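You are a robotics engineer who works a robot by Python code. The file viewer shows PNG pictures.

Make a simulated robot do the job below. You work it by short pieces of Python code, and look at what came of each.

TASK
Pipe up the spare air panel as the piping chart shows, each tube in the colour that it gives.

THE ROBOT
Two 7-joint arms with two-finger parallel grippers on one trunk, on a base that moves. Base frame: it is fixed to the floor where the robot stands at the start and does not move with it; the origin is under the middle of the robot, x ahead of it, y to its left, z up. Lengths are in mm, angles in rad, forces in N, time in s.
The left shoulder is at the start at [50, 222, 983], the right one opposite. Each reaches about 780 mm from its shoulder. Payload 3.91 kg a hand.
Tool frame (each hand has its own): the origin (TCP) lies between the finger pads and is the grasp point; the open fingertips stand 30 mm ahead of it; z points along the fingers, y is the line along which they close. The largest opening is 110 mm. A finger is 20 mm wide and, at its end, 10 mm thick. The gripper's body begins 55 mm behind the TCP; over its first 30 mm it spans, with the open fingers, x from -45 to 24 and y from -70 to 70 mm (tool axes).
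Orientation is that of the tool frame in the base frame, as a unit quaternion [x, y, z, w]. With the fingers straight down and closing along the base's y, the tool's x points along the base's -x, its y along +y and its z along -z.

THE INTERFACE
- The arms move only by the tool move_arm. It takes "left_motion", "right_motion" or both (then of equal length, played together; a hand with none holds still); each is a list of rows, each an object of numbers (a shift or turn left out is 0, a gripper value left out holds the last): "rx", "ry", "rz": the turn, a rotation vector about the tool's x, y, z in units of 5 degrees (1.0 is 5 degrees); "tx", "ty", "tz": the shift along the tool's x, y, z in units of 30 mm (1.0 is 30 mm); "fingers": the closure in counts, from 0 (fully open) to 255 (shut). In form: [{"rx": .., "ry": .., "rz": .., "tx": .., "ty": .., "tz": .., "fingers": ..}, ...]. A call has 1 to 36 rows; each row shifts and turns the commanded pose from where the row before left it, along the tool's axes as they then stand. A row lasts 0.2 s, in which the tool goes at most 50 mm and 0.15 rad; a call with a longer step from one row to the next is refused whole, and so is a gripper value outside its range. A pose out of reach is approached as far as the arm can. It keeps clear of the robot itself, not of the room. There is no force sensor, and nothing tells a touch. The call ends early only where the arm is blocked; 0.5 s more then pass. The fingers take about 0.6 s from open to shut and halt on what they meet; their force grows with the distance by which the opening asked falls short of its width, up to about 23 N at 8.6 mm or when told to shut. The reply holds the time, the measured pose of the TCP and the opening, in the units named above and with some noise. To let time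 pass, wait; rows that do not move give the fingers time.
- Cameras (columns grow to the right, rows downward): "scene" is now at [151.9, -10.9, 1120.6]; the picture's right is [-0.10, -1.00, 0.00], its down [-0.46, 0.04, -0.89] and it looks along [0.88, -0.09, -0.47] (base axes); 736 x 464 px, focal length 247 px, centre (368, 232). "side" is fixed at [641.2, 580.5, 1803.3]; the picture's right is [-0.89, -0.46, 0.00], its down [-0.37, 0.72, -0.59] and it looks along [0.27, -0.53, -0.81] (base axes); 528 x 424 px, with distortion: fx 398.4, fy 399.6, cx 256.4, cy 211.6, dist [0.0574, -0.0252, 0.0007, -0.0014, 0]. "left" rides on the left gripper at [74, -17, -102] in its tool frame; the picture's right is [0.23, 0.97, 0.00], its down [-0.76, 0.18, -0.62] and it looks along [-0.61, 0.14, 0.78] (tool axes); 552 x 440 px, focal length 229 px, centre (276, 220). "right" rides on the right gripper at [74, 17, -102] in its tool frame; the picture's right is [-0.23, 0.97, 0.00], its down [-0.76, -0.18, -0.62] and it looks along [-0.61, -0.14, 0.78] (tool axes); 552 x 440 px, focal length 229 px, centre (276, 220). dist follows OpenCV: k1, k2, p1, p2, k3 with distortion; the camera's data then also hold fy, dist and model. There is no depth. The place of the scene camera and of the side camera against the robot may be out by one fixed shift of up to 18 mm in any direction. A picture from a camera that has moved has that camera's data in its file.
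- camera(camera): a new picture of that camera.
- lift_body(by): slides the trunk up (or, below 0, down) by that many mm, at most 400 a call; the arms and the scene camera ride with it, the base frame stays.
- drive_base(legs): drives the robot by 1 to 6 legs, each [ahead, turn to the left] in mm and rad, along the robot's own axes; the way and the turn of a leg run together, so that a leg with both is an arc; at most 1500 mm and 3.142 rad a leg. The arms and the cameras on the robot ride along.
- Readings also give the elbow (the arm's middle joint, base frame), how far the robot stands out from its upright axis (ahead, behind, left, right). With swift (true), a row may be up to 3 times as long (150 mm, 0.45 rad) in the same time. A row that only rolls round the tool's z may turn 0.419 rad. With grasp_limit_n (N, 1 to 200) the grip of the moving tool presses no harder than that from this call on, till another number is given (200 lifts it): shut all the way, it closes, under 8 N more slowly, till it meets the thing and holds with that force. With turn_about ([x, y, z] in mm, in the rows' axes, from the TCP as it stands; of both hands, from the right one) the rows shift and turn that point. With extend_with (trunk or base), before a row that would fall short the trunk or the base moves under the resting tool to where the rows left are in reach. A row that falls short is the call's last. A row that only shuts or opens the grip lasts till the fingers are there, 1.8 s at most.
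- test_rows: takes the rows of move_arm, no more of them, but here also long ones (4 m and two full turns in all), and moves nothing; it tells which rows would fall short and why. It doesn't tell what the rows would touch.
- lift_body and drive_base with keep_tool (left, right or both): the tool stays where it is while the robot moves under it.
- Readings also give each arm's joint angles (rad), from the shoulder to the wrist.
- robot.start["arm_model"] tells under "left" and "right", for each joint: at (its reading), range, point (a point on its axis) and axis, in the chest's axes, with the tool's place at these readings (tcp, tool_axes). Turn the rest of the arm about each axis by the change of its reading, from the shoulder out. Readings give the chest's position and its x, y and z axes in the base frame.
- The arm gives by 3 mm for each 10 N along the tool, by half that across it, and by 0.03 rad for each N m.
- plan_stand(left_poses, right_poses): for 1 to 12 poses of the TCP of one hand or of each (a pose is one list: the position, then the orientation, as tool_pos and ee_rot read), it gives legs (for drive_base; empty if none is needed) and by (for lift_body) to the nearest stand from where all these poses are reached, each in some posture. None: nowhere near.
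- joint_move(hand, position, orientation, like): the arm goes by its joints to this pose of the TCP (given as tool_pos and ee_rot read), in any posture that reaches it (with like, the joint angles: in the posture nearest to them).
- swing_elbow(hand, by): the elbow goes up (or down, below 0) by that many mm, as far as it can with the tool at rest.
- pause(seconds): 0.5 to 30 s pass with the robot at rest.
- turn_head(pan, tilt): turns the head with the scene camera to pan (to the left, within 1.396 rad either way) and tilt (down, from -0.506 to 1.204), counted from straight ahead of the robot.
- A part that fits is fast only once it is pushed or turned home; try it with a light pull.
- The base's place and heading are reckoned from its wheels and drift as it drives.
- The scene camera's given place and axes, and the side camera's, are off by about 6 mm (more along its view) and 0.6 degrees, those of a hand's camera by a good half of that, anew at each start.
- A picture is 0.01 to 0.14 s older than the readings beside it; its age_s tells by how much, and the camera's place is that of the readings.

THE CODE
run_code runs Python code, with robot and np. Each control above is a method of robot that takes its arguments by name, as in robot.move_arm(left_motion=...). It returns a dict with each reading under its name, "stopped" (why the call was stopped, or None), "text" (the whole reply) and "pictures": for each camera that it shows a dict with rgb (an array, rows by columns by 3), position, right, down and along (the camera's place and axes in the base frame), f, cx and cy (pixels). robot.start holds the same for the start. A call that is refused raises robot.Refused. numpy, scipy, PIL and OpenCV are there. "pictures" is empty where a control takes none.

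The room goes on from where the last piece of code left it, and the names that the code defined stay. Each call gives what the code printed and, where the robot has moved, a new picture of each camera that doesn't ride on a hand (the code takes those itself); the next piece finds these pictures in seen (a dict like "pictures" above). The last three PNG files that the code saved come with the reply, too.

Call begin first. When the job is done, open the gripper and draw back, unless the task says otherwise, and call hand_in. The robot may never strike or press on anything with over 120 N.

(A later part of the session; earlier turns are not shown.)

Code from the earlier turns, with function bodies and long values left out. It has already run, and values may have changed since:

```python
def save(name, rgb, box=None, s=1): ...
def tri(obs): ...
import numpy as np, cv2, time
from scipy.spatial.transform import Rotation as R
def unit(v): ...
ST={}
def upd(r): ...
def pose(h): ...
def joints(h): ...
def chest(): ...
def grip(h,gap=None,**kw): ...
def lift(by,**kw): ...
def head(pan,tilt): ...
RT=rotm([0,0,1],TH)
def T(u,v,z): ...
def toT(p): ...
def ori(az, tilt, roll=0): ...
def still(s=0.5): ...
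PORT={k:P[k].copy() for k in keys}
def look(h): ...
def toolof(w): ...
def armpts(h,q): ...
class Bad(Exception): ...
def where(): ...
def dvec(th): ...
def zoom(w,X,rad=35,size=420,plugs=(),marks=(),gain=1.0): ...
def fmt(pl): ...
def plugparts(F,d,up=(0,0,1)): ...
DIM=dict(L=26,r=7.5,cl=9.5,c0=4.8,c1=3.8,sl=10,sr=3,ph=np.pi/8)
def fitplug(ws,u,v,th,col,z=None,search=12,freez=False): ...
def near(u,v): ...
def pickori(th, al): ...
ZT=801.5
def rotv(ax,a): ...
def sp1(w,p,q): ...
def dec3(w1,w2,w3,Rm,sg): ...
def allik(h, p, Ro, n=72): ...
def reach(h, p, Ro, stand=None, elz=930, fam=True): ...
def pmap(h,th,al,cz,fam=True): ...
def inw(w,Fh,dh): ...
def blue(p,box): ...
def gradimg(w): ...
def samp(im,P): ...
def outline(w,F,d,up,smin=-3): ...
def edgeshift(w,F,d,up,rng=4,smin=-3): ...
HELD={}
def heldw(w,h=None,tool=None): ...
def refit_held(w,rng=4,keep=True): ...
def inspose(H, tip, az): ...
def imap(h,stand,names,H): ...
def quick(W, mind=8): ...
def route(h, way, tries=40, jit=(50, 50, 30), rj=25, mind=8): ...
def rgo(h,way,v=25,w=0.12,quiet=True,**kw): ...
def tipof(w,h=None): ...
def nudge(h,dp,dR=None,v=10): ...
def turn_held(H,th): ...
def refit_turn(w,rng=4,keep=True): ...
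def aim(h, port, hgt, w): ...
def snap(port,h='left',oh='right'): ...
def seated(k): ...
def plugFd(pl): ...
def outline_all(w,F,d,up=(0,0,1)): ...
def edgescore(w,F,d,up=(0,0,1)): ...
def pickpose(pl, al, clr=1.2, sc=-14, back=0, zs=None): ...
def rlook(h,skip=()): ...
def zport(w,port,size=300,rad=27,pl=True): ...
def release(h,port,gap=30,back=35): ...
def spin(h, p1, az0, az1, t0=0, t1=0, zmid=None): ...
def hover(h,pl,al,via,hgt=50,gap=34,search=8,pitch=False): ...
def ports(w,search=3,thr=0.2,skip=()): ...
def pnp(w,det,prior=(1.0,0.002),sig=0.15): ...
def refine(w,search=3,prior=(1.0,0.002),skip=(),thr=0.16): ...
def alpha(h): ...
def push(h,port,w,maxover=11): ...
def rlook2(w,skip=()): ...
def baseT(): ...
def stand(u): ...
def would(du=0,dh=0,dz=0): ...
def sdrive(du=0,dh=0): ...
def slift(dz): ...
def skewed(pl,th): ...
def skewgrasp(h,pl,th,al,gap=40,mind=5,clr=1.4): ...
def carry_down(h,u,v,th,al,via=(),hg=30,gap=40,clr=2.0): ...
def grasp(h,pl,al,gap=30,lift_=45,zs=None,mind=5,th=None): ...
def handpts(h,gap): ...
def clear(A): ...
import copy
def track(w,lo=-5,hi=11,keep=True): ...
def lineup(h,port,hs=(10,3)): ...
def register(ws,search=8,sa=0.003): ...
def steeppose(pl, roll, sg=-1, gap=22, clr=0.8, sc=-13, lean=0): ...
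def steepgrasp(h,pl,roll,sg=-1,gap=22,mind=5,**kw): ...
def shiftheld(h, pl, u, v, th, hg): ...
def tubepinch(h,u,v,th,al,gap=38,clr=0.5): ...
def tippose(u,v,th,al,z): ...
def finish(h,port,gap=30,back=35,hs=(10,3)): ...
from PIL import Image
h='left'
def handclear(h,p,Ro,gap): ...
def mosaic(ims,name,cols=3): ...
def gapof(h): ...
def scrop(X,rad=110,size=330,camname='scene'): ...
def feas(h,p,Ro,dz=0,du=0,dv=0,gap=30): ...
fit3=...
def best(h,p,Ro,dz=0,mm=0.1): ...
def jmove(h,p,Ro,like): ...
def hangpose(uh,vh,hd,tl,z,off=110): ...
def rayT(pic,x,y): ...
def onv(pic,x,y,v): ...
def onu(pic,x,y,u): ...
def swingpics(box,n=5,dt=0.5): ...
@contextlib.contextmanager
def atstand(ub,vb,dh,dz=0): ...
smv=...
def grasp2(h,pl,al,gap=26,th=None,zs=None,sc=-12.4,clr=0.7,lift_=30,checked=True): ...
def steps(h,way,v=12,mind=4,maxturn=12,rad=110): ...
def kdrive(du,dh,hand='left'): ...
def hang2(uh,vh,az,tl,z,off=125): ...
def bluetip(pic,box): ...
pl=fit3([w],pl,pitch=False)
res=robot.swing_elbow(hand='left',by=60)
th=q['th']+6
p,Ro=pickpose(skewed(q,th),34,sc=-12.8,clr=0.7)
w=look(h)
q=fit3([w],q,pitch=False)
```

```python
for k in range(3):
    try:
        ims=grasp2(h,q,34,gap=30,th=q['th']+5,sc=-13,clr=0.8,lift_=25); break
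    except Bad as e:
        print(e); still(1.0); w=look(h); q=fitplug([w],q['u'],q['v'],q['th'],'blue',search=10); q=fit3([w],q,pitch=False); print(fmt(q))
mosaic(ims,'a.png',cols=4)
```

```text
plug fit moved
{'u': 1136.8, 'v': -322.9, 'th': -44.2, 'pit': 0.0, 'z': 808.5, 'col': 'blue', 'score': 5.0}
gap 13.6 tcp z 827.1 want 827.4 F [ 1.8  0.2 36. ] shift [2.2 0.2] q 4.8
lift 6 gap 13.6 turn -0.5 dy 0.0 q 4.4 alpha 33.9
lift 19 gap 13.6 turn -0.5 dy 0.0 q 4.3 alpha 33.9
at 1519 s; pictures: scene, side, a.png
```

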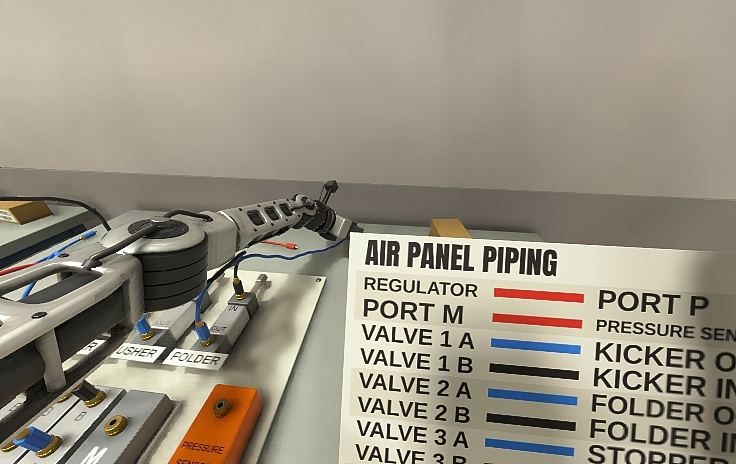

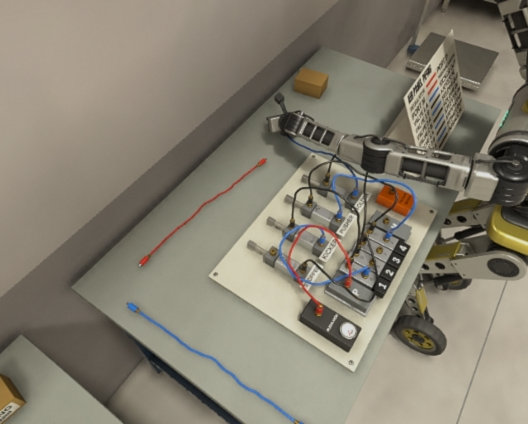

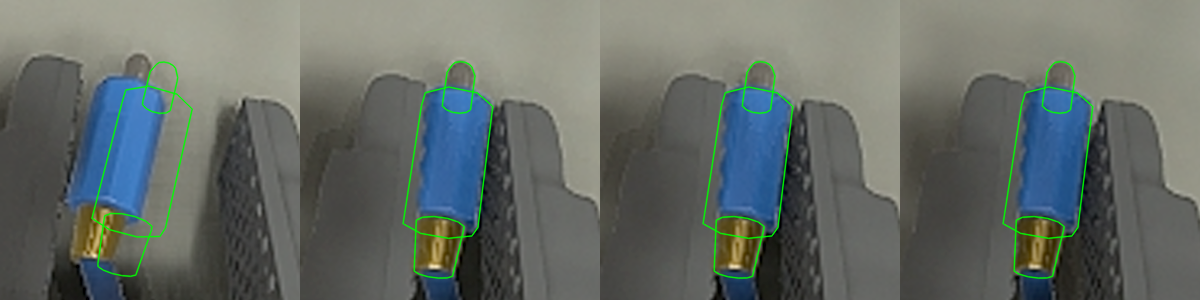

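```python
def regrip(h,fz=33.8,zs=ZT,lift_=25):
    H=HELD[h]; w=look(h); F,d,up=heldw(w); tp,tR=toolof(w); low=(tp+tR@np.array([-10,0,30.]))[2]
    nudge(h,np.array([0,0,zs+0.8-low]),v=6); still(); grip(h,18); still()
    s=(H['F'][2]-fz)/H['d'][2]; dd=unit([d[0],d[1],0]); nudge(h,dd*s,v=3); still(); w=look(h); tp,tR=toolof(w); low=(tp+tR@np.array([-10,0,30.]))[2]
    if low>zs+1.6: nudge(h,np.array([0,0,zs+0.8-low]),v=3); still()
    g=grip(h)[0]; still(); w2=look(h); tp,tR=toolof(w2); dh=tR.T@dd; dh=unit([dh[0],0,dh[2]])
    F0=H['F']-s*H['d']; Fw=tp+tR@F0; F0=F0+tR.T@np.array([0,0,zs+7-Fw[2]]); F0[1]=0
    HELD[h]=dict(F=F0,d=dh,col=H['col']); ds,q=refit_held(w2,rng=5); H=HELD[h]; H['piv']=H['F']-14*H['d']; H['H0']=copy.deepcopy(H)
    print('gap',g,'low %.1f'%(tp+tR@np.array([-10,0,30.]))[2],'F',H['F'],'shift',ds,'q %.1f'%q,'alpha %.1f'%alpha(h))
    z=lambda w:zoom(w,heldw(w)[0]-10*heldw(w)[1],size=300,rad=30,gain=1.3,plugs=[heldw(w)]); im=[z(w2)]
    for dz in (6,lift_-6):
        nudge(h,np.array([0,0,float(dz)]),v=5 if dz<8 else 10); still(); w3=look(h); g1=ST[h+'_finger_gap']; print('lift',dz,'gap',g1,track(w3,keep=False)); im.append(z(w3))
        if g1<11: print('LOST'); break
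    return im
mosaic(regrip(h),'a.png',cols=3)
```

```text
gap 13.5 low 802.3 F [ 1.8  0.2 36.5] shift [3.  0.2] q 4.8 alpha 33.9
lift 6 gap 13.5 turn -0.5 dy 0.0 q 4.6 alpha 33.9
lift 19 gap 0.0 turn -3.5 dy -0.3 q 1.3 alpha 33.9
LOST
at 1530 s; pictures: scene, side, a.png
```

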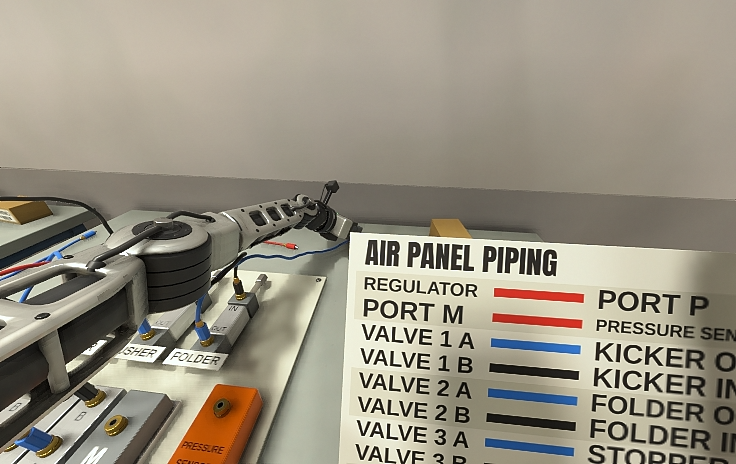

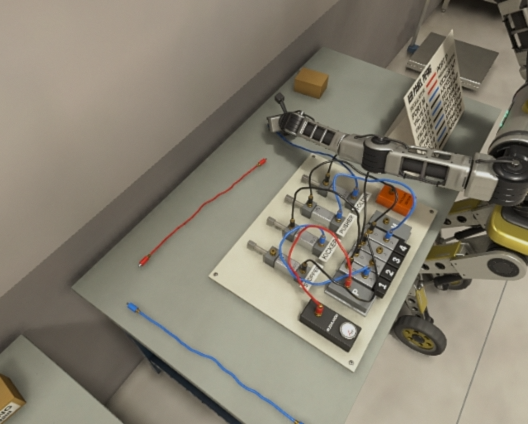

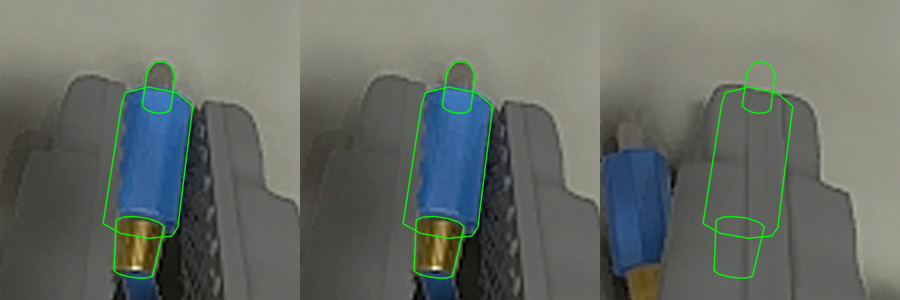

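```python
HELD.pop(h,None); nudge(h,np.array([0,0,25.]),v=8); grip(h,60); upd(robot.pause(seconds=3)); w=look(h)
q=fitplug([w],1147,-315,-42,'blue',search=18); q=fit3([w],q,pitch=False); print(fmt(q))
save('a.png',zoom(w,plugFd(q)[0]-13*plugFd(q)[1],plugs=[plugFd(q)],size=400,gain=1.2,rad=60))
for al in (34,38,42):
    for sk in (0,5):
        p,Ro=pickpose(skewed(q,q['th']+sk),al,sc=-11,clr=-0.8); print(al,sk,[feas(h,p,Ro,dz) for dz in (0,-40)])
```

```text
{'u': 1147.3, 'v': -306.8, 'th': -21.7, 'pit': 0.0, 'z': 808.5, 'col': 'blue', 'score': 5.0}
34 0 ['m0.49 D575 plugs 33 j7 -0.0', 'm0.62 D567 plugs 11 j7 0.1']
34 5 ['m0.54 D572 plugs 33 j7 0.3', 'm0.63 D563 plugs 28 j7 0.5']
38 0 ['m0.39 D580 plugs 46 j7 -0.1', 'm0.54 D573 plugs 18 j7 0.0']
38 5 ['m0.45 D577 plugs 44 j7 0.2', 'm0.58 D570 plugs 23 j7 0.3']
42 0 ['D587', 'm0.41 D580 plugs 32 j7 -0.1']
42 5 ['D584', 'm0.46 D577 plugs 30 j7 0.1']
at 1535 s; pictures: scene, side, a.png
```

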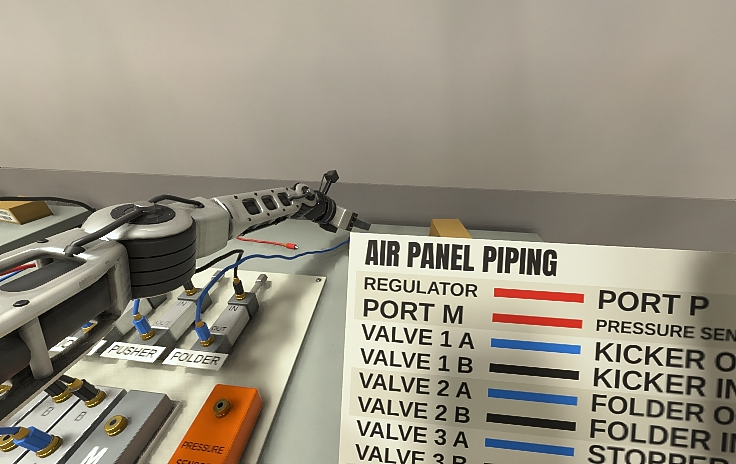

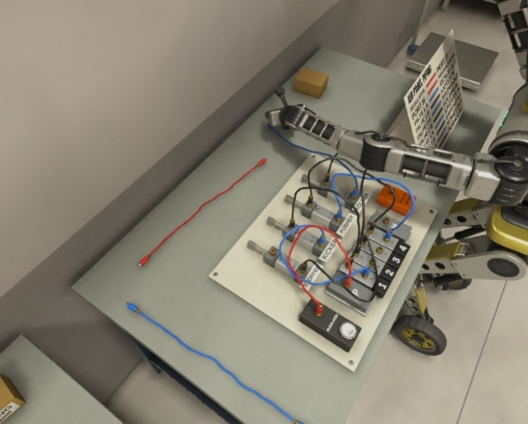

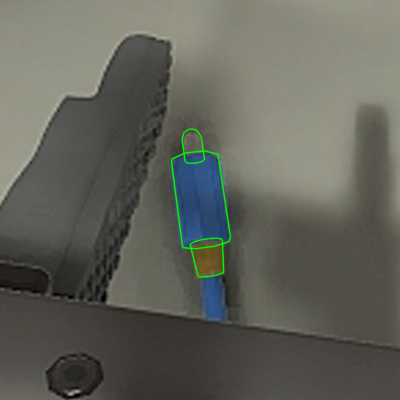

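```python
def refit(w,pl,search=7):
    z=pl['z'] if pl['z']>815 else None
    q=fitplug([w],pl['u'],pl['v'],pl['th'],pl['col'],search=search,z=z); return fit3([w],q,pitch=False)
def depth(h):
    H=HELD[h]; n=np.array([H['d'][2],0,-H['d'][0]]); return float((H['F']-[-10,0,30])@n)
def grasp3(h,pl,al,gap=28,sk=0,zs=None,sc=-12.8,clr=-0.7,lift_=25,checked=True):
    skf=lambda q:skewed(q,q['th']+sk)
    pp=lambda q:pickpose(skf(q),al,clr=clr,sc=sc,zs=zs)
    p,Ro=pp(pl); grip(h,gap); still(0.5); w=look(h); off=pose(h)[0]-toolof(w)[0]
    if checked: smv(h,p+off+[0,0,10],Ro,v=12,mind=4)
    else: nudge(h,p+off+[0,0,10]-pose(h)[0],Ro@pose(h)[1].T,v=8)
    still(); w1=look(h); pl2=refit(w1,pl)
    if np.hypot(pl2['u']-pl['u'],pl2['v']-pl['v'])>9 or abs(pl2['th']-pl['th'])>15: raise Bad('plug fit moved '+str(fmt(pl2)))
    for it in range(4):
        p,Ro=pp(pl2); tp,tR=toolof(w1); e=tR.T@(p-tp)
        if it and np.hypot(e[0],e[2])<1.0 and abs(e[1])<3: break
        nudge(h,p-tp,Ro@tR.T,v=4); still(); w1=look(h); q=refit(w1,pl2,5)
        if np.hypot(pl2['u']-q['u'],pl2['v']-q['v'])<7 and abs(q['th']-pl2['th'])<12: pl2=q
    g=grip(h)[0]; still(); w2=look(h); tp,tR=toolof(w2)
    F,d=plugFd(skf(pl2)); Fh=tR.T@(F-tp); dh=tR.T@d
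    HELD[h]=dict(F=np.array([Fh[0],0,Fh[2]]),d=unit([dh[0],0,dh[2]]),col=pl['col'])
    ds,q=refit_held(w2,rng=5); H=HELD[h]; H['piv']=H['F']-14*H['d']; H['H0']=copy.deepcopy(H)
    print('it',it,'gap',g,'tcp z %.1f want %.1f'%(tp[2],p[2]),'F',H['F'],'shift',ds,'q %.1f depth %.1f'%(q,depth(h)))
    z=lambda w:zoom(w,heldw(w)[0]-10*heldw(w)[1],size=300,rad=30,gain=1.3,plugs=[heldw(w)])
    im=[zoom(w1,plugFd(pl2)[0]-10*d,size=300,rad=30,gain=1.3,plugs=[plugFd(pl2)]),z(w2)]
    if not 11<g<16: print('ODD GAP'); return im
    for dz in (6,lift_-6):
        nudge(h,np.array([0,0,float(dz)]),v=5 if dz<8 else 10); still(); w3=look(h); g1=ST[h+'_finger_gap']; print('lift',dz,'gap',g1,track(w3,keep=False)); im.append(z(w3))
        if g1<11: print('LOST'); break
    return im
lift(-22,keep_tool='left')
p,Ro=pickpose(q,38,sc=-12.8,clr=-0.7); rgo(h,[(p+[0,0,40],Ro,0)],v=10); grip(h,34); still(); w=look(h); q=refit(w,q,10); print(fmt(q)); where()
ims=grasp3(h,q,38,gap=30)
mosaic(ims,'a.png',cols=4)
```

```text
chest [326.9, -453.7, 1057.7] None
{'u': 1147.3, 'v': -307.9, 'th': -22.2, 'pit': 0.0, 'z': 808.5, 'col': 'blue', 'score': 4.7}
left [1133.2 -301.8  868.6] z [0.73, -0.29, -0.62] x [0.57, -0.23, 0.79] gap 34.3 q [1.66, 0.14, -2.31, 0.65, -0.87, 0.33, -0.05] elbow [ 731.1 -160.2 1069. ]
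right [ 525.5 -838.9 1454.8] z [0.19, 0.28, 0.94] x [-0.05, 0.96, -0.28] gap 25.6 q [2.35, -0.03, 1.17, 2.02, 0.7, -1.96, 0.6] elbow [ 635.8 -645.8 1272.6]
it 3 gap 14.0 tcp z 827.0 want 827.1 F [ 2.7 -0.  33.2] shift [-0.3 -0. ] q 3.8 depth 8.0
lift 6 gap 14.0 turn -1.2 dy 0.0 q 3.7 alpha 38.3
lift 19 gap 14.0 turn -1.2 dy 0.0 q 3.8 alpha 38.3
at 1549 s; pictures: scene, side, a.png
```

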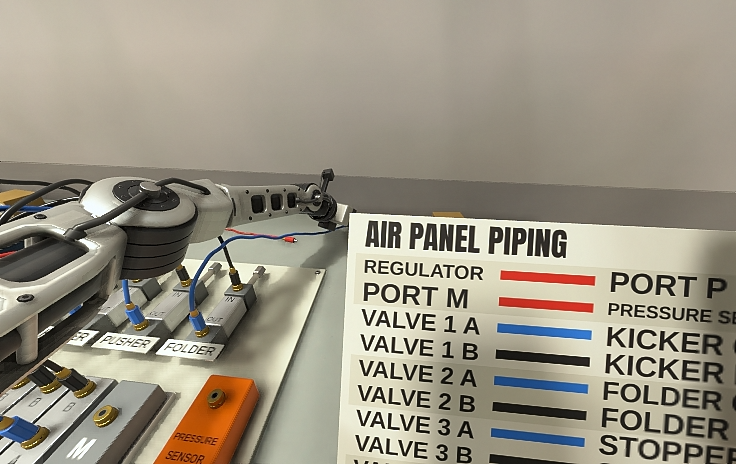

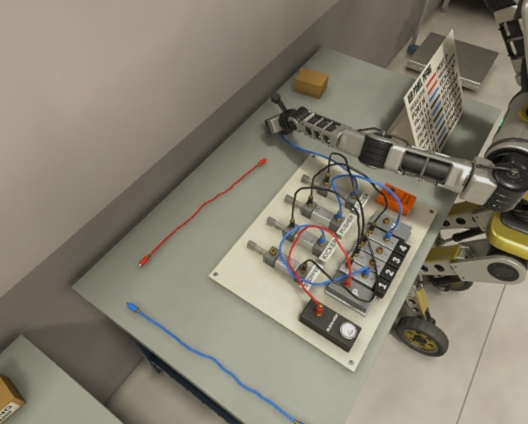

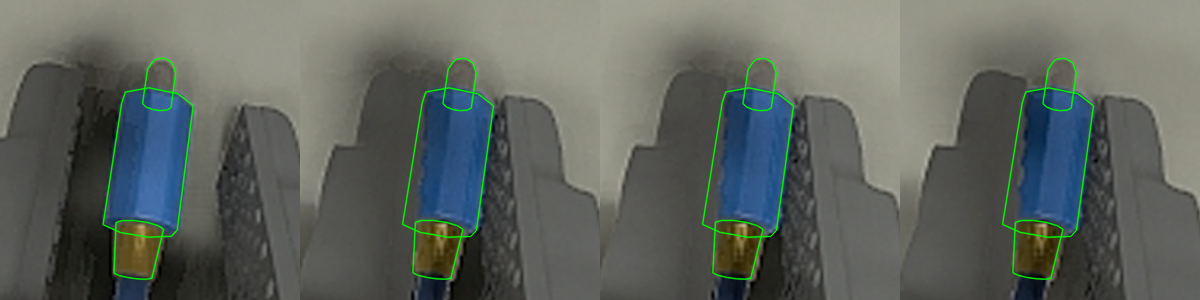

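```python
ok=steps(h,[(T(1115,-298,900),ori(158,-45)),(T(1085,-292,960),ori(156,-36)),(T(1040,-285,1030),ori(152,-24))],v=10)
if ok:
    lift(185,keep_tool='left'); where(); print(chest()[0])
```

```text
[1115. -298.  900.] turn -2.0 dy 0.3 q 3.8 alpha 38.3 gap 14.0
[1085. -291.  961.] turn -3.5 dy 0.3 q 3.4 alpha 38.3 gap 14.0
[1040. -287. 1030.] turn -2.8 dy 0.3 q 4.5 alpha 38.3 gap 14.0
chest [327.2, -454.2, 1239.1] None
left [1037.9 -287.5 1028. ] z [0.36, -0.19, -0.91] x [0.81, -0.43, 0.41] gap 14.0 q [1.79, 0.25, -2.26, 0.93, -1.02, 0.81, 0.04] elbow [ 725.8 -131.5 1291.1]
right [ 525.4 -838.9 1638.8] z [0.19, 0.28, 0.94] x [-0.05, 0.96, -0.28] gap 25.6 q [2.35, -0.03, 1.17, 2.01, 0.7, -1.95, 0.59] elbow [ 637.6 -645.8 1454.6]
[ 327.2 -454.2 1239.1]
at 1559 s; pictures: scene, side, a.png
```

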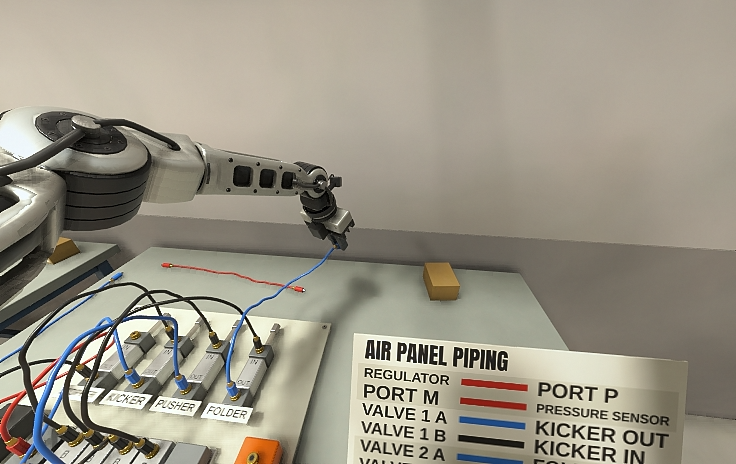

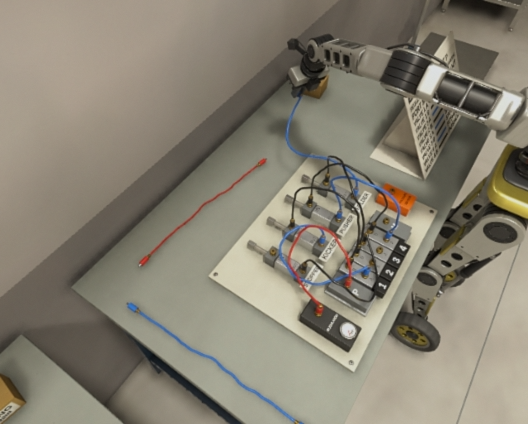

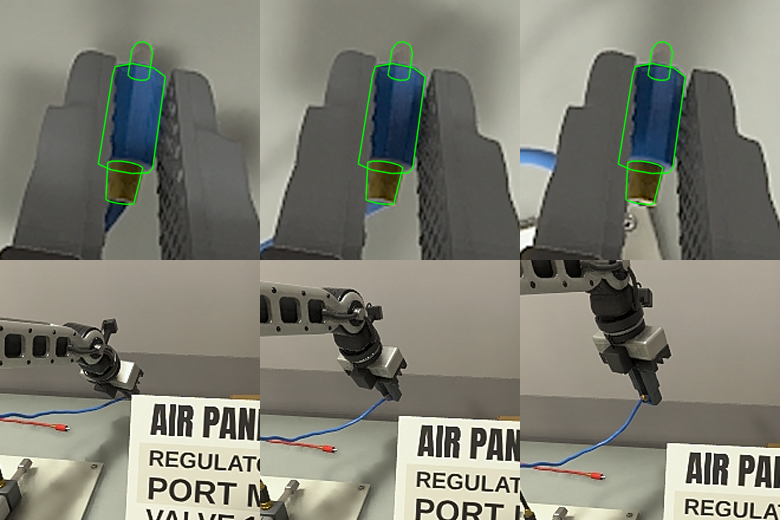

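```python
ok=steps(h,[(T(1015,-290,1130),ori(148,-24)),(T(950,-290,1230),ori(140,-22)),(T(850,-275,1295),ori(125,-18))],v=11,rad=200)
if ok: kdrive(-150,0); head(0.3,0.5)
```

```text
[1017. -290. 1132.] turn -2.0 dy 0.3 q 5.8 alpha 38.3 gap 14.0
[ 950. -290. 1232.] turn -2.0 dy 0.3 q 6.7 alpha 38.3 gap 14.0
[ 848. -273. 1293.] turn -0.5 dy 0.0 q 7.1 alpha 38.3 gap 14.0
None stand [233.329, -394.041, 0.005] [ 855. -273. 1292.] 14.0
at 1573 s; pictures: scene, side, a.png
```

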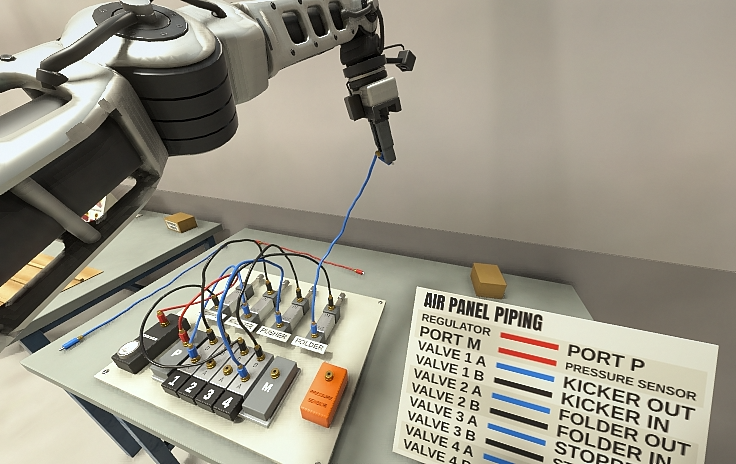

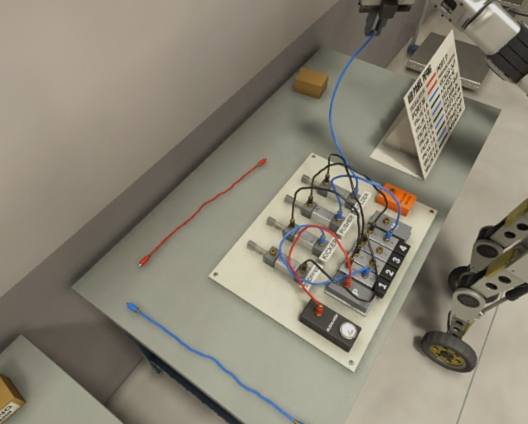

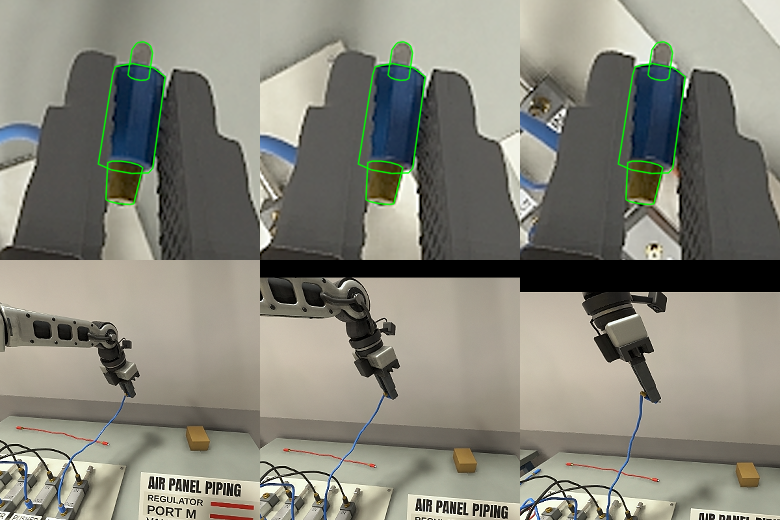

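```python
ok=steps(h,[(T(755,-255,1295),ori(75,-8)),(T(665,-195,1265),ori(35,0)),(T(590,-115,1195),ori(10,10)),(T(555,-25,1110),ori(0,20))],v=11,rad=200)
w=look(h); Image.fromarray(w['rgb']).resize((1104,880)).save('b.png')
```

```text
[ 754. -255. 1295.] turn -2.0 dy 0.0 q 6.5 alpha 38.3 gap 14.0
[ 663. -195. 1266.] turn 0.2 dy 0.3 q 4.9 alpha 38.3 gap 14.0
[ 589. -114. 1194.] turn 0.2 dy 0.3 q 5.8 alpha 38.3 gap 14.0
[ 556.  -25. 1111.] turn -2.0 dy 0.3 q 5.9 alpha 38.3 gap 14.0
at 1587 s; pictures: scene, side, a.png, b.png
```

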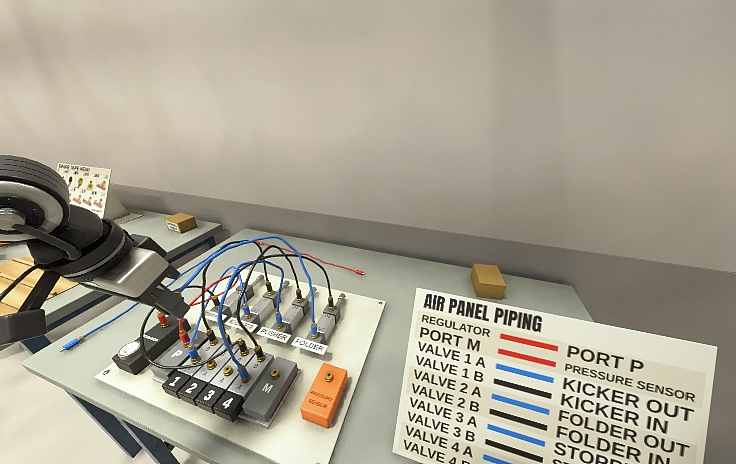

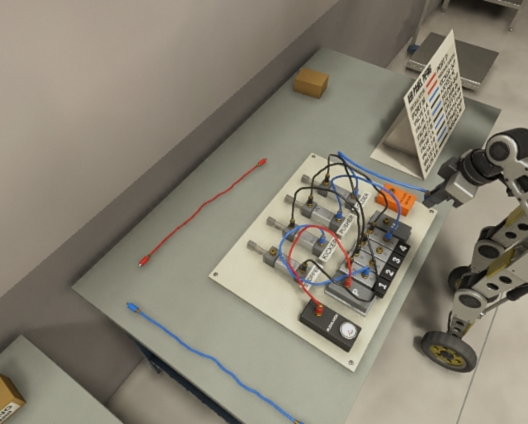

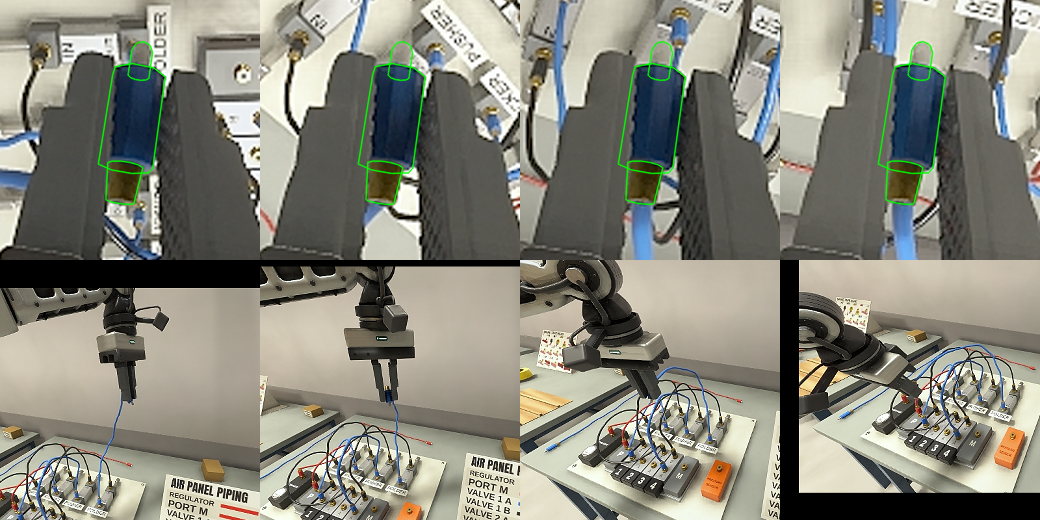

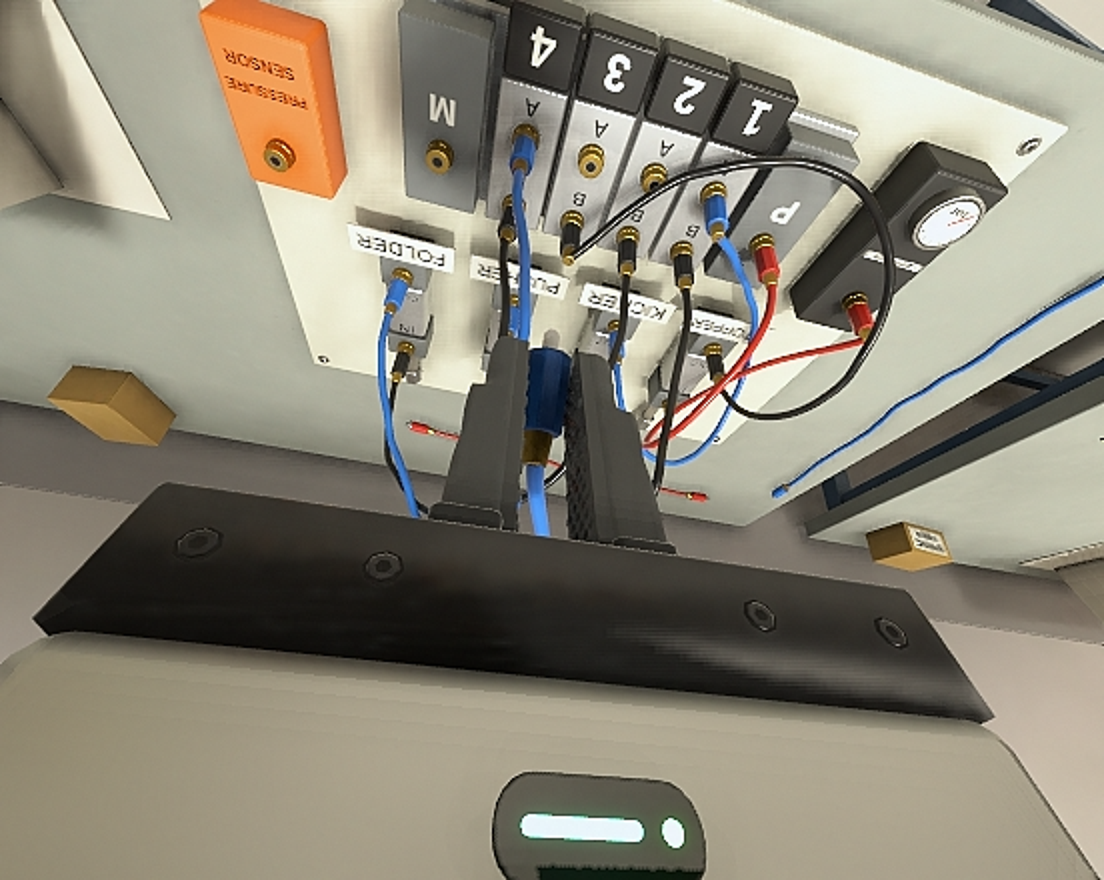

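```python
register([w],search=20,sa=0.02); wA=w
H=HELD[h]; G=copy.deepcopy(H['H0']); turn_held(G,np.radians(-0.5)); H['F']=G['F']+[0,0.2,0]; H['d']=G['d']; az=20
P2=PORT['2A']
ok=steps(h,[inspose(H,P2+RT@[-65,-30,130],10),inspose(H,P2+RT@[-52,-30,55],az)],v=10,rad=90)
w=look(h); register([wA,w],search=8,sa=0.02); w=rlook(h); print(w['det'].keys()); Image.fromarray(w['rgb']).resize((1104,880)).save('b.png'); where()
```

```text
panel [613.5  17.8 865.3] ang -0.1530 n [4] res 0.13
refused no route: wrist distance 220
panel [613.5  17.8 865.3] ang -0.1531 n [4, 4] res 0.14
dict_keys(['M', 'SENS', '2A', '3A'])
left [ 555.8  -24.9 1111.1] z [0.34, -0.0, -0.94] x [-0.94, 0.0, -0.34] gap 14.0 q [2.26, 1.83, -1.96, 2.35, -1.68, 1.58, -2.59] elbow [ 248.7  108.6 1201.5]
right [ 381.6 -835.6 1639.3] z [0.19, 0.28, 0.94] x [-0.05, 0.96, -0.27] gap 25.6 q [2.35, -0.03, 1.18, 2.02, 0.7, -1.96, 0.6] elbow [ 490.4 -641.3 1457.6]
at 1587 s; pictures: b.png
```

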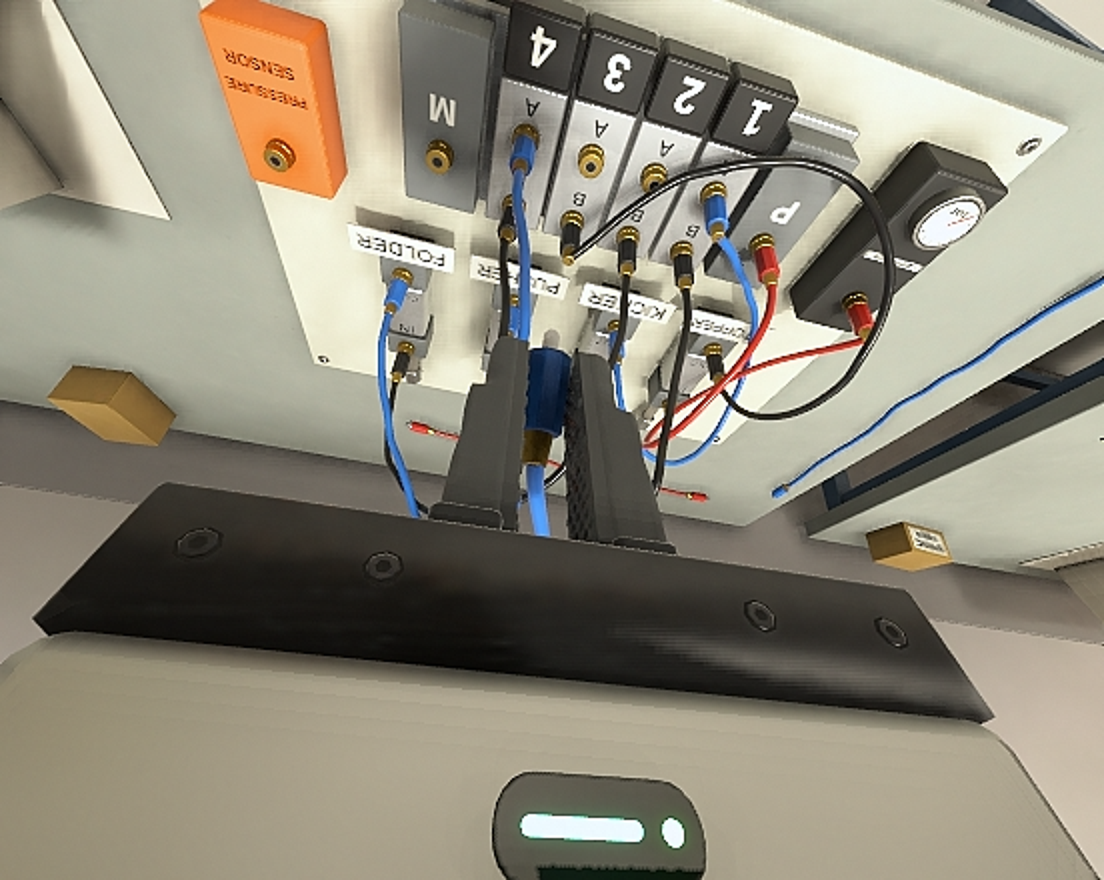

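```python
kdrive(-70,0); still(); wA=look(h); register([wA],search=15,sa=0.02); P2=PORT['2A']
ok=steps(h,[inspose(H,P2+RT@[-65,-30,130],10),inspose(H,P2+RT@[-52,-30,55],az)],v=10,rad=90)
w=look(h); register([wA,w],search=8,sa=0.02); w=rlook(h); print(w['det'].keys()); Image.fromarray(w['rgb']).resize((1104,880)).save('b.png'); where()
```

```text
None stand [165.485, -399.503, 0.018] [ 557.  -25. 1112.] 14.0
panel [613.9  17.5 865.3] ang -0.1557 n [4] res 0.10
[ 535.    5. 1033.] turn 0.2 dy 0.0 q 6.4 alpha 37.8 gap 14.0
[544.   5. 958.] turn -0.5 dy 0.3 q 5.6 alpha 37.8 gap 14.0
panel [613.7  17.3 865.3] ang -0.1540 n [4, 3] res 0.06
dict_keys(['M', '2A', '3A'])
left [543.9   5.  957.9] z [0.58, 0.21, -0.79] x [-0.74, -0.27, -0.61] gap 14.0 q [1.78, 1.65, -2.31, 2.23, -2.65, 0.92, -1.74] elbow [ 218.5  116.2 1229.8]
right [ 311.7 -835.  1641.8] z [0.19, 0.28, 0.94] x [-0.05, 0.96, -0.28] gap 25.6 q [2.35, -0.03, 1.17, 2.02, 0.7, -1.95, 0.59] elbow [ 422.  -639.2 1458.3]
at 1596 s; pictures: scene, side, a.png, b.png
```

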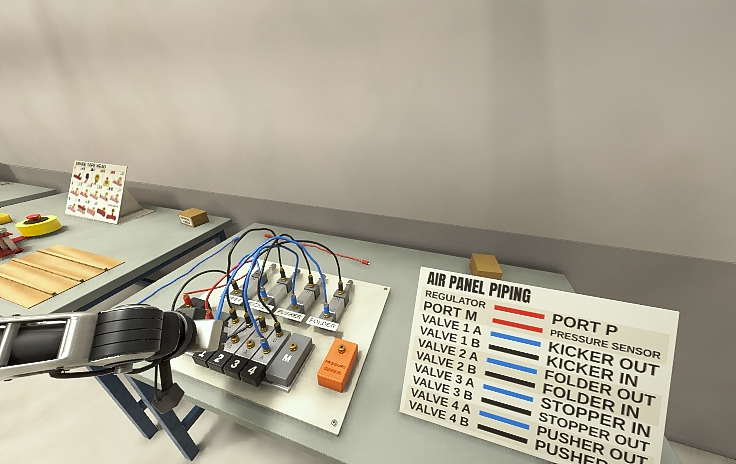

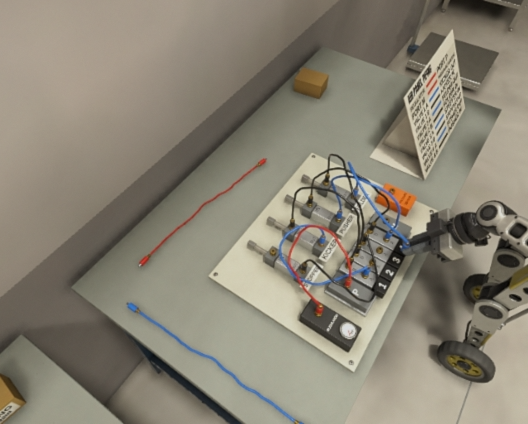

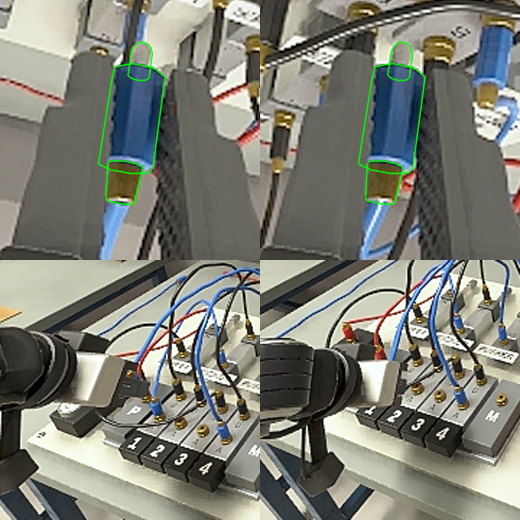

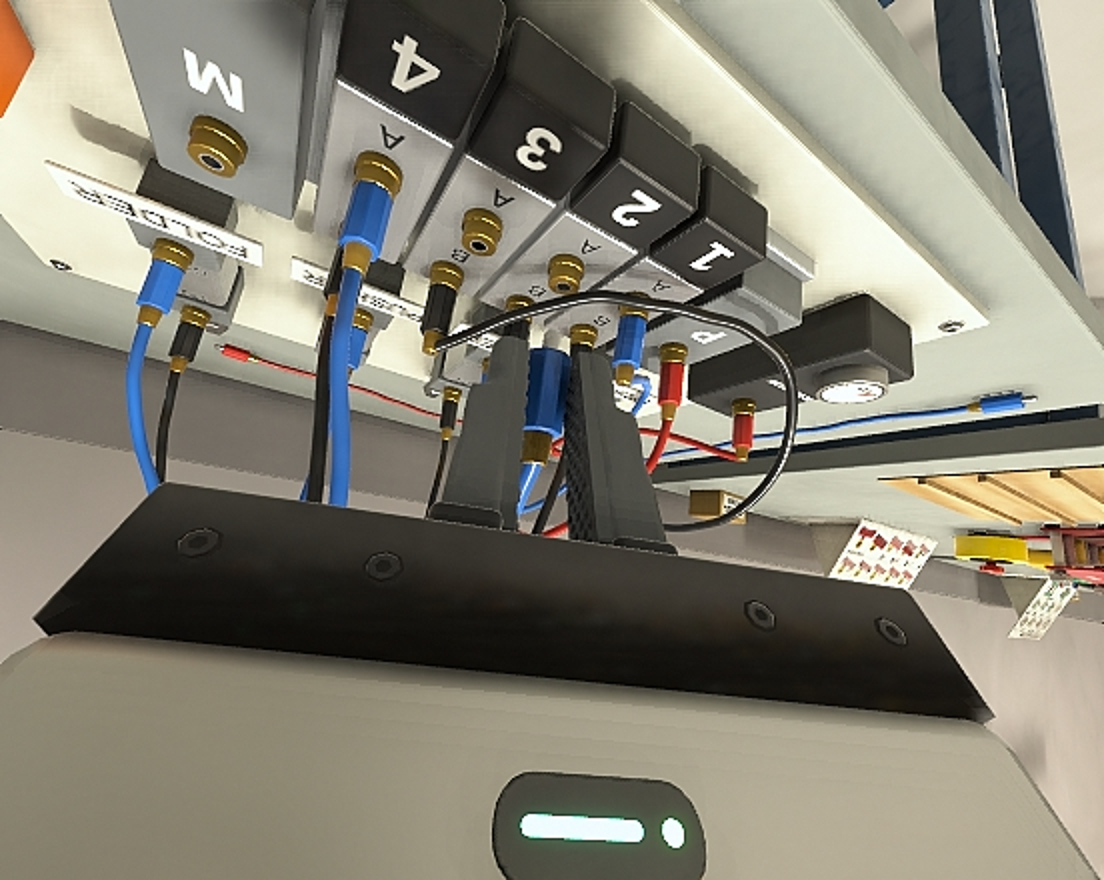

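```python
def curve3(wa,pa,wb,pb):
    pb=np.array(pb,float); t=np.linspace(0,len(pb)-1,300); B=np.c_[np.interp(t,range(len(pb)),pb[:,0]),np.interp(t,range(len(pb)),pb[:,1])]
    out=[]
    for x,y in pa:
        o1,d1=rayT(wa,x,y); best_=None
        for xb,yb in B:
            o2,d2=rayT(wb,xb,yb); A=np.c_[d1,-d2]; s=np.linalg.lstsq(A,o2-o1,rcond=None)[0]; e=np.linalg.norm(o1+d1*s[0]-o2-d2*s[1])
            if best_ is None or e<best_[0]: best_=(e,o1+d1*s[0])
        out.append(best_)
    return out
pa=np.array([(572,257),(600,228),(635,200),(680,177),(730,165),(790,161),(840,172)])/2-0.25
pb=np.array([(435,348),(470,325),(520,305),(580,296),(640,300),(700,312),(750,330),(785,365)])/2-0.25
for e,X in curve3(wA,pa,w,pb): print(round(e,1),(X-toT(PORT['2A'])).round(0))
print({k:(toT(PORT[k])-toT(PORT['2A'])).round(0).tolist() for k in ('1A','3A','3B','2B','4A')})
```

```text
0.2 [ 48. -44.  31.]
0.2 [ 30. -28.  17.]
0.0 [  9. -10.   9.]
0.1 [-10.  14.   5.]
0.3 [-24.  41.   3.]
0.2 [-36.  75.   4.]
0.2 [-41. 104.  14.]
{'1A': [1.0, 45.0, 0.0], '3A': [-1.0, -45.0, 0.0], '3B': [47.0, -46.0, 0.0], '2B': [48.0, -1.0, 0.0], '4A': [-2.0, -90.0, 0.0]}
at 1596 s; pictures: none, as the robot has not moved
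```

```python
for a,b in (((688,90),(632,208)),((665,150),(588,248)),((757,110),(708,255)),((617,73),(538,150))):
    X=tri([(wA,a[0]/2-.25,a[1]/2-.25),(w,b[0]/2-.25,b[1]/2-.25)]); X=X[0] if isinstance(X,tuple) else X; print((toT(X)-toT(PORT['2A'])).round(1))
print(DIM)
```

```text
[-50.5   0.3 -11.2]
[-15.    2.3 -14.4]
[-50.4  44.9 -11.3]
[-47.9 -42.5 -14.4]
{'L': 26, 'r': 7.5, 'cl': 9.5, 'c0': 4.8, 'c1': 3.8, 'sl': 10, 'sr': 3, 'ph': 0.39269908169872414}
at 1596 s; pictures: none, as the robot has not moved
```

```python
def tipto(port,d,az=None,v=5,h='left'):
    w=rlook(h); F,dd,up=heldw(w); tp,tR=toolof(w)
    if az is None: dR=R.align_vectors([[0,0,-1]],[dd])[0].as_matrix()
    else: dR=inspose(HELD[h],PORT[port],az)[1]@tR.T
    tip=tp+dR@(F+DIM['sl']*dd-tp); nudge(h,PORT[port]+RT@np.array(d,float)-tip,dR,v=v); still(); w=rlook(h)
    print(d,'tip',toT(tipof(w)-PORT[port]).round(1),'gap',ST[h+'_finger_gap'],list(w['det'].keys())); return w
ims=[]
for d,a in (((-40,-15,15),12),((-30,-5,-3),8),((-18,10,-4),8),((-4,15,-4),8),((8,14,-4),8)):
    w=tipto('2A',d,a); ims.append(zoom(w,PORT['2A'],rad=55,size=400,gain=1.3,marks=[PORT['2A']]))
    if abs(ST['left_finger_gap']-14)>0.7: break
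mosaic(ims,'a.png',cols=3)
```

```text
(-40, -15, 15) tip [-39.7 -15.6  14. ] gap 14.0 ['M', '3A']
(-30, -5, -3) tip [-29.8  -5.6  -2.4] gap 14.0 ['3A']
(-18, 10, -4) tip [-17.3   9.1  -3.9] gap 14.0 ['3A']
(-4, 15, -4) tip [-4.4 15.8 -4.4] gap 14.0 ['3A']
(8, 14, -4) tip [ 5.8 14.2 -2.6] gap 14.0 ['2A', '3A']
at 1605 s; pictures: scene, side, a.png
```

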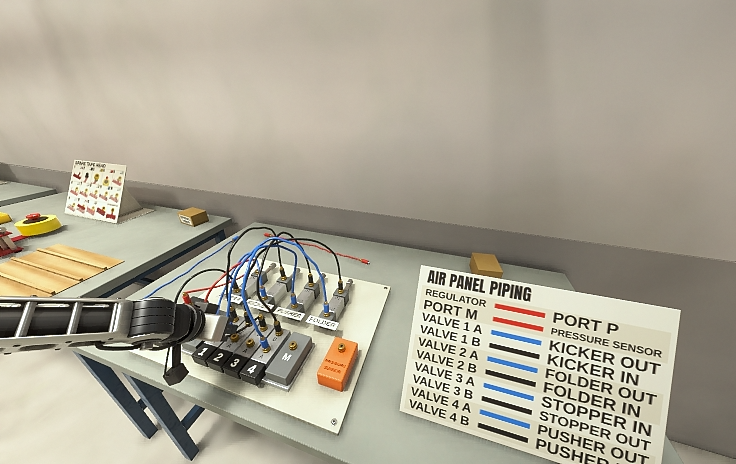

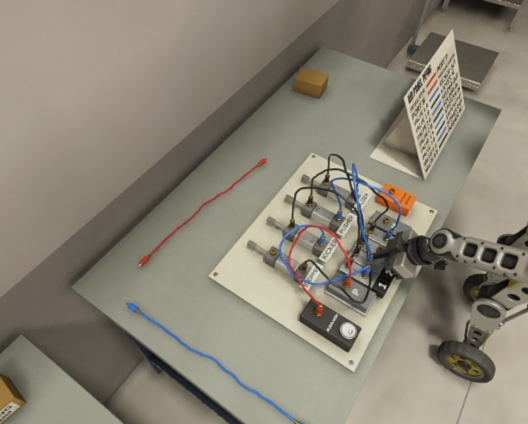

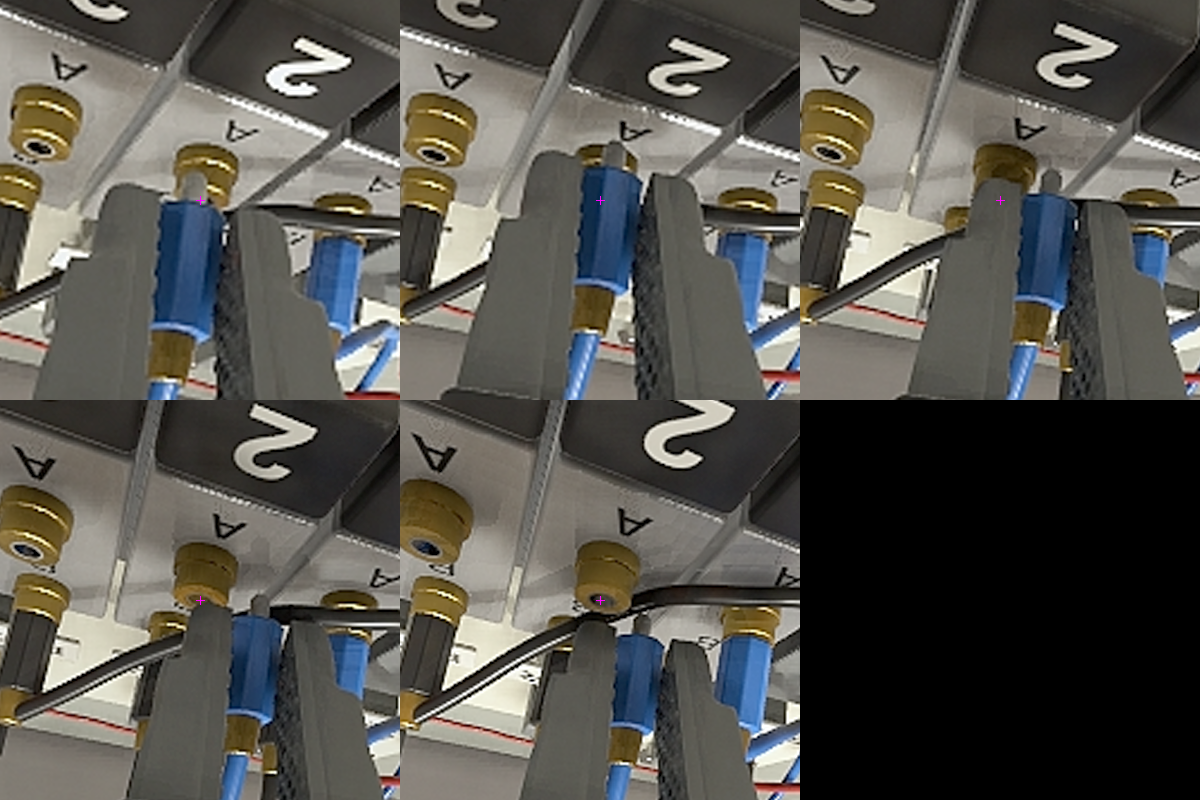

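```python
ims=[zoom(w,PORT['2A'],rad=35,size=450,gain=1.4,marks=[PORT['2A']])]; w_a=w
w=tipto('2A',(6,14,18),8); ims.append(zoom(w,PORT['2A'],rad=35,size=450,gain=1.4,marks=[PORT['2A']])); w_b=w
w=tipto('2A',(2,0,55),8); ims.append(zoom(w,PORT['2A'],rad=35,size=450,gain=1.4,marks=[PORT['2A']])); w_c=w
print(track(w,keep=False))
mosaic(ims,'a.png',cols=3)
```

```text
(6, 14, 18) tip [ 7.5 14.1 17.6] gap 13.6 ['2A', '3A']
(2, 0, 55) tip [ 2.6 -0.2 54. ] gap 13.6 ['M', '2A', '3A']
turn 0.2 dy 0.0 q 6.6 alpha 37.8
at 1610 s; pictures: scene, side, a.png
```

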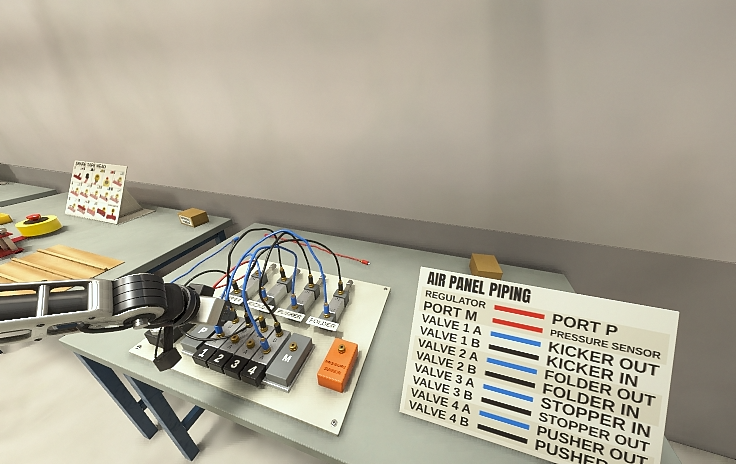

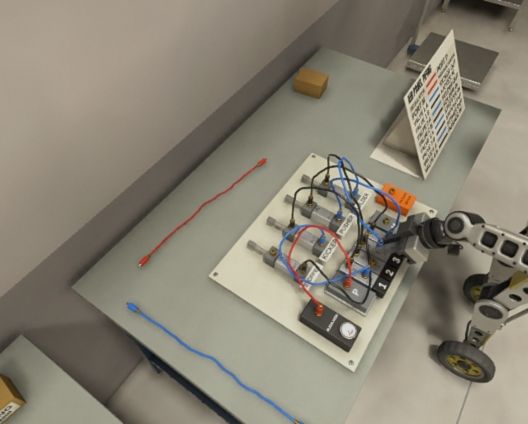

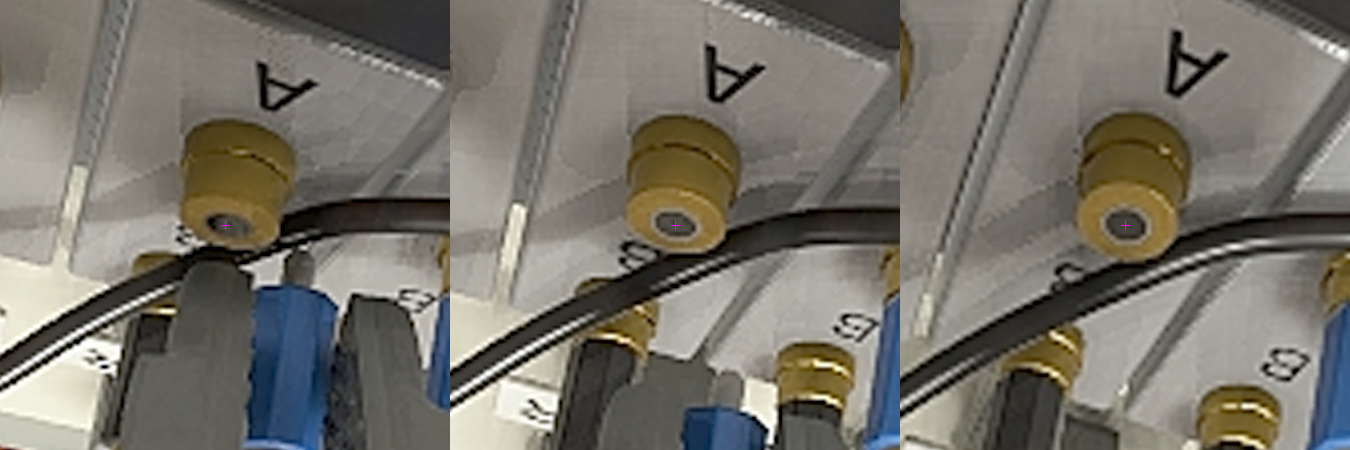

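```python
H=HELD[h]; F0=H['F'].copy(); print(refit_held(w_c,rng=3),F0,H['F']); 
if np.linalg.norm(H['F']-F0)>0.6:
    H['H0']['F']=H['H0']['F']+(H['F']-F0); H['H0']['piv']=H['H0']['F']-14*H['H0']['d']
save('b.png',zoom(w_c,heldw(w_c)[0]-10*heldw(w_c)[1],size=400,rad=30,gain=1.4,plugs=[heldw(w_c)]))
register([w_b,w_c],search=4,sa=0.005)
w=lineup(h,'2A'); save('a.png',zport(w,'2A')); print(toT(tipof(w)-PORT['2A']))
```

```text
(array([ 0.1, -0.1]), np.float64(6.662981456602133)) [ 2.6  0.2 33.3] [ 2.7  0.1 33.4]
panel [613.7  17.3 865.3] ang -0.1537 n [2, 3] res 0.04
hover [-1.3 -0.4 10.1] seen turn 1.8 dy 0.0 q 5.8 alpha 37.8 ports 3 True pnp [-0.5  0.   0.2]
hover [1.6 0.4 3. ] seen turn -0.5 dy 0.0 q 6.3 alpha 37.8 ports 2 True pnp [-0.8  0.8 -0.2]
hover [-0.7 -0.3  3.4] seen turn 2.5 dy 0.0 q 5.9 alpha 37.8 ports 3 True pnp [-0.2  0.8 -0.4]
[-0.7 -0.3  3.4]
at 1614 s; pictures: scene, side, b.png, a.png
```

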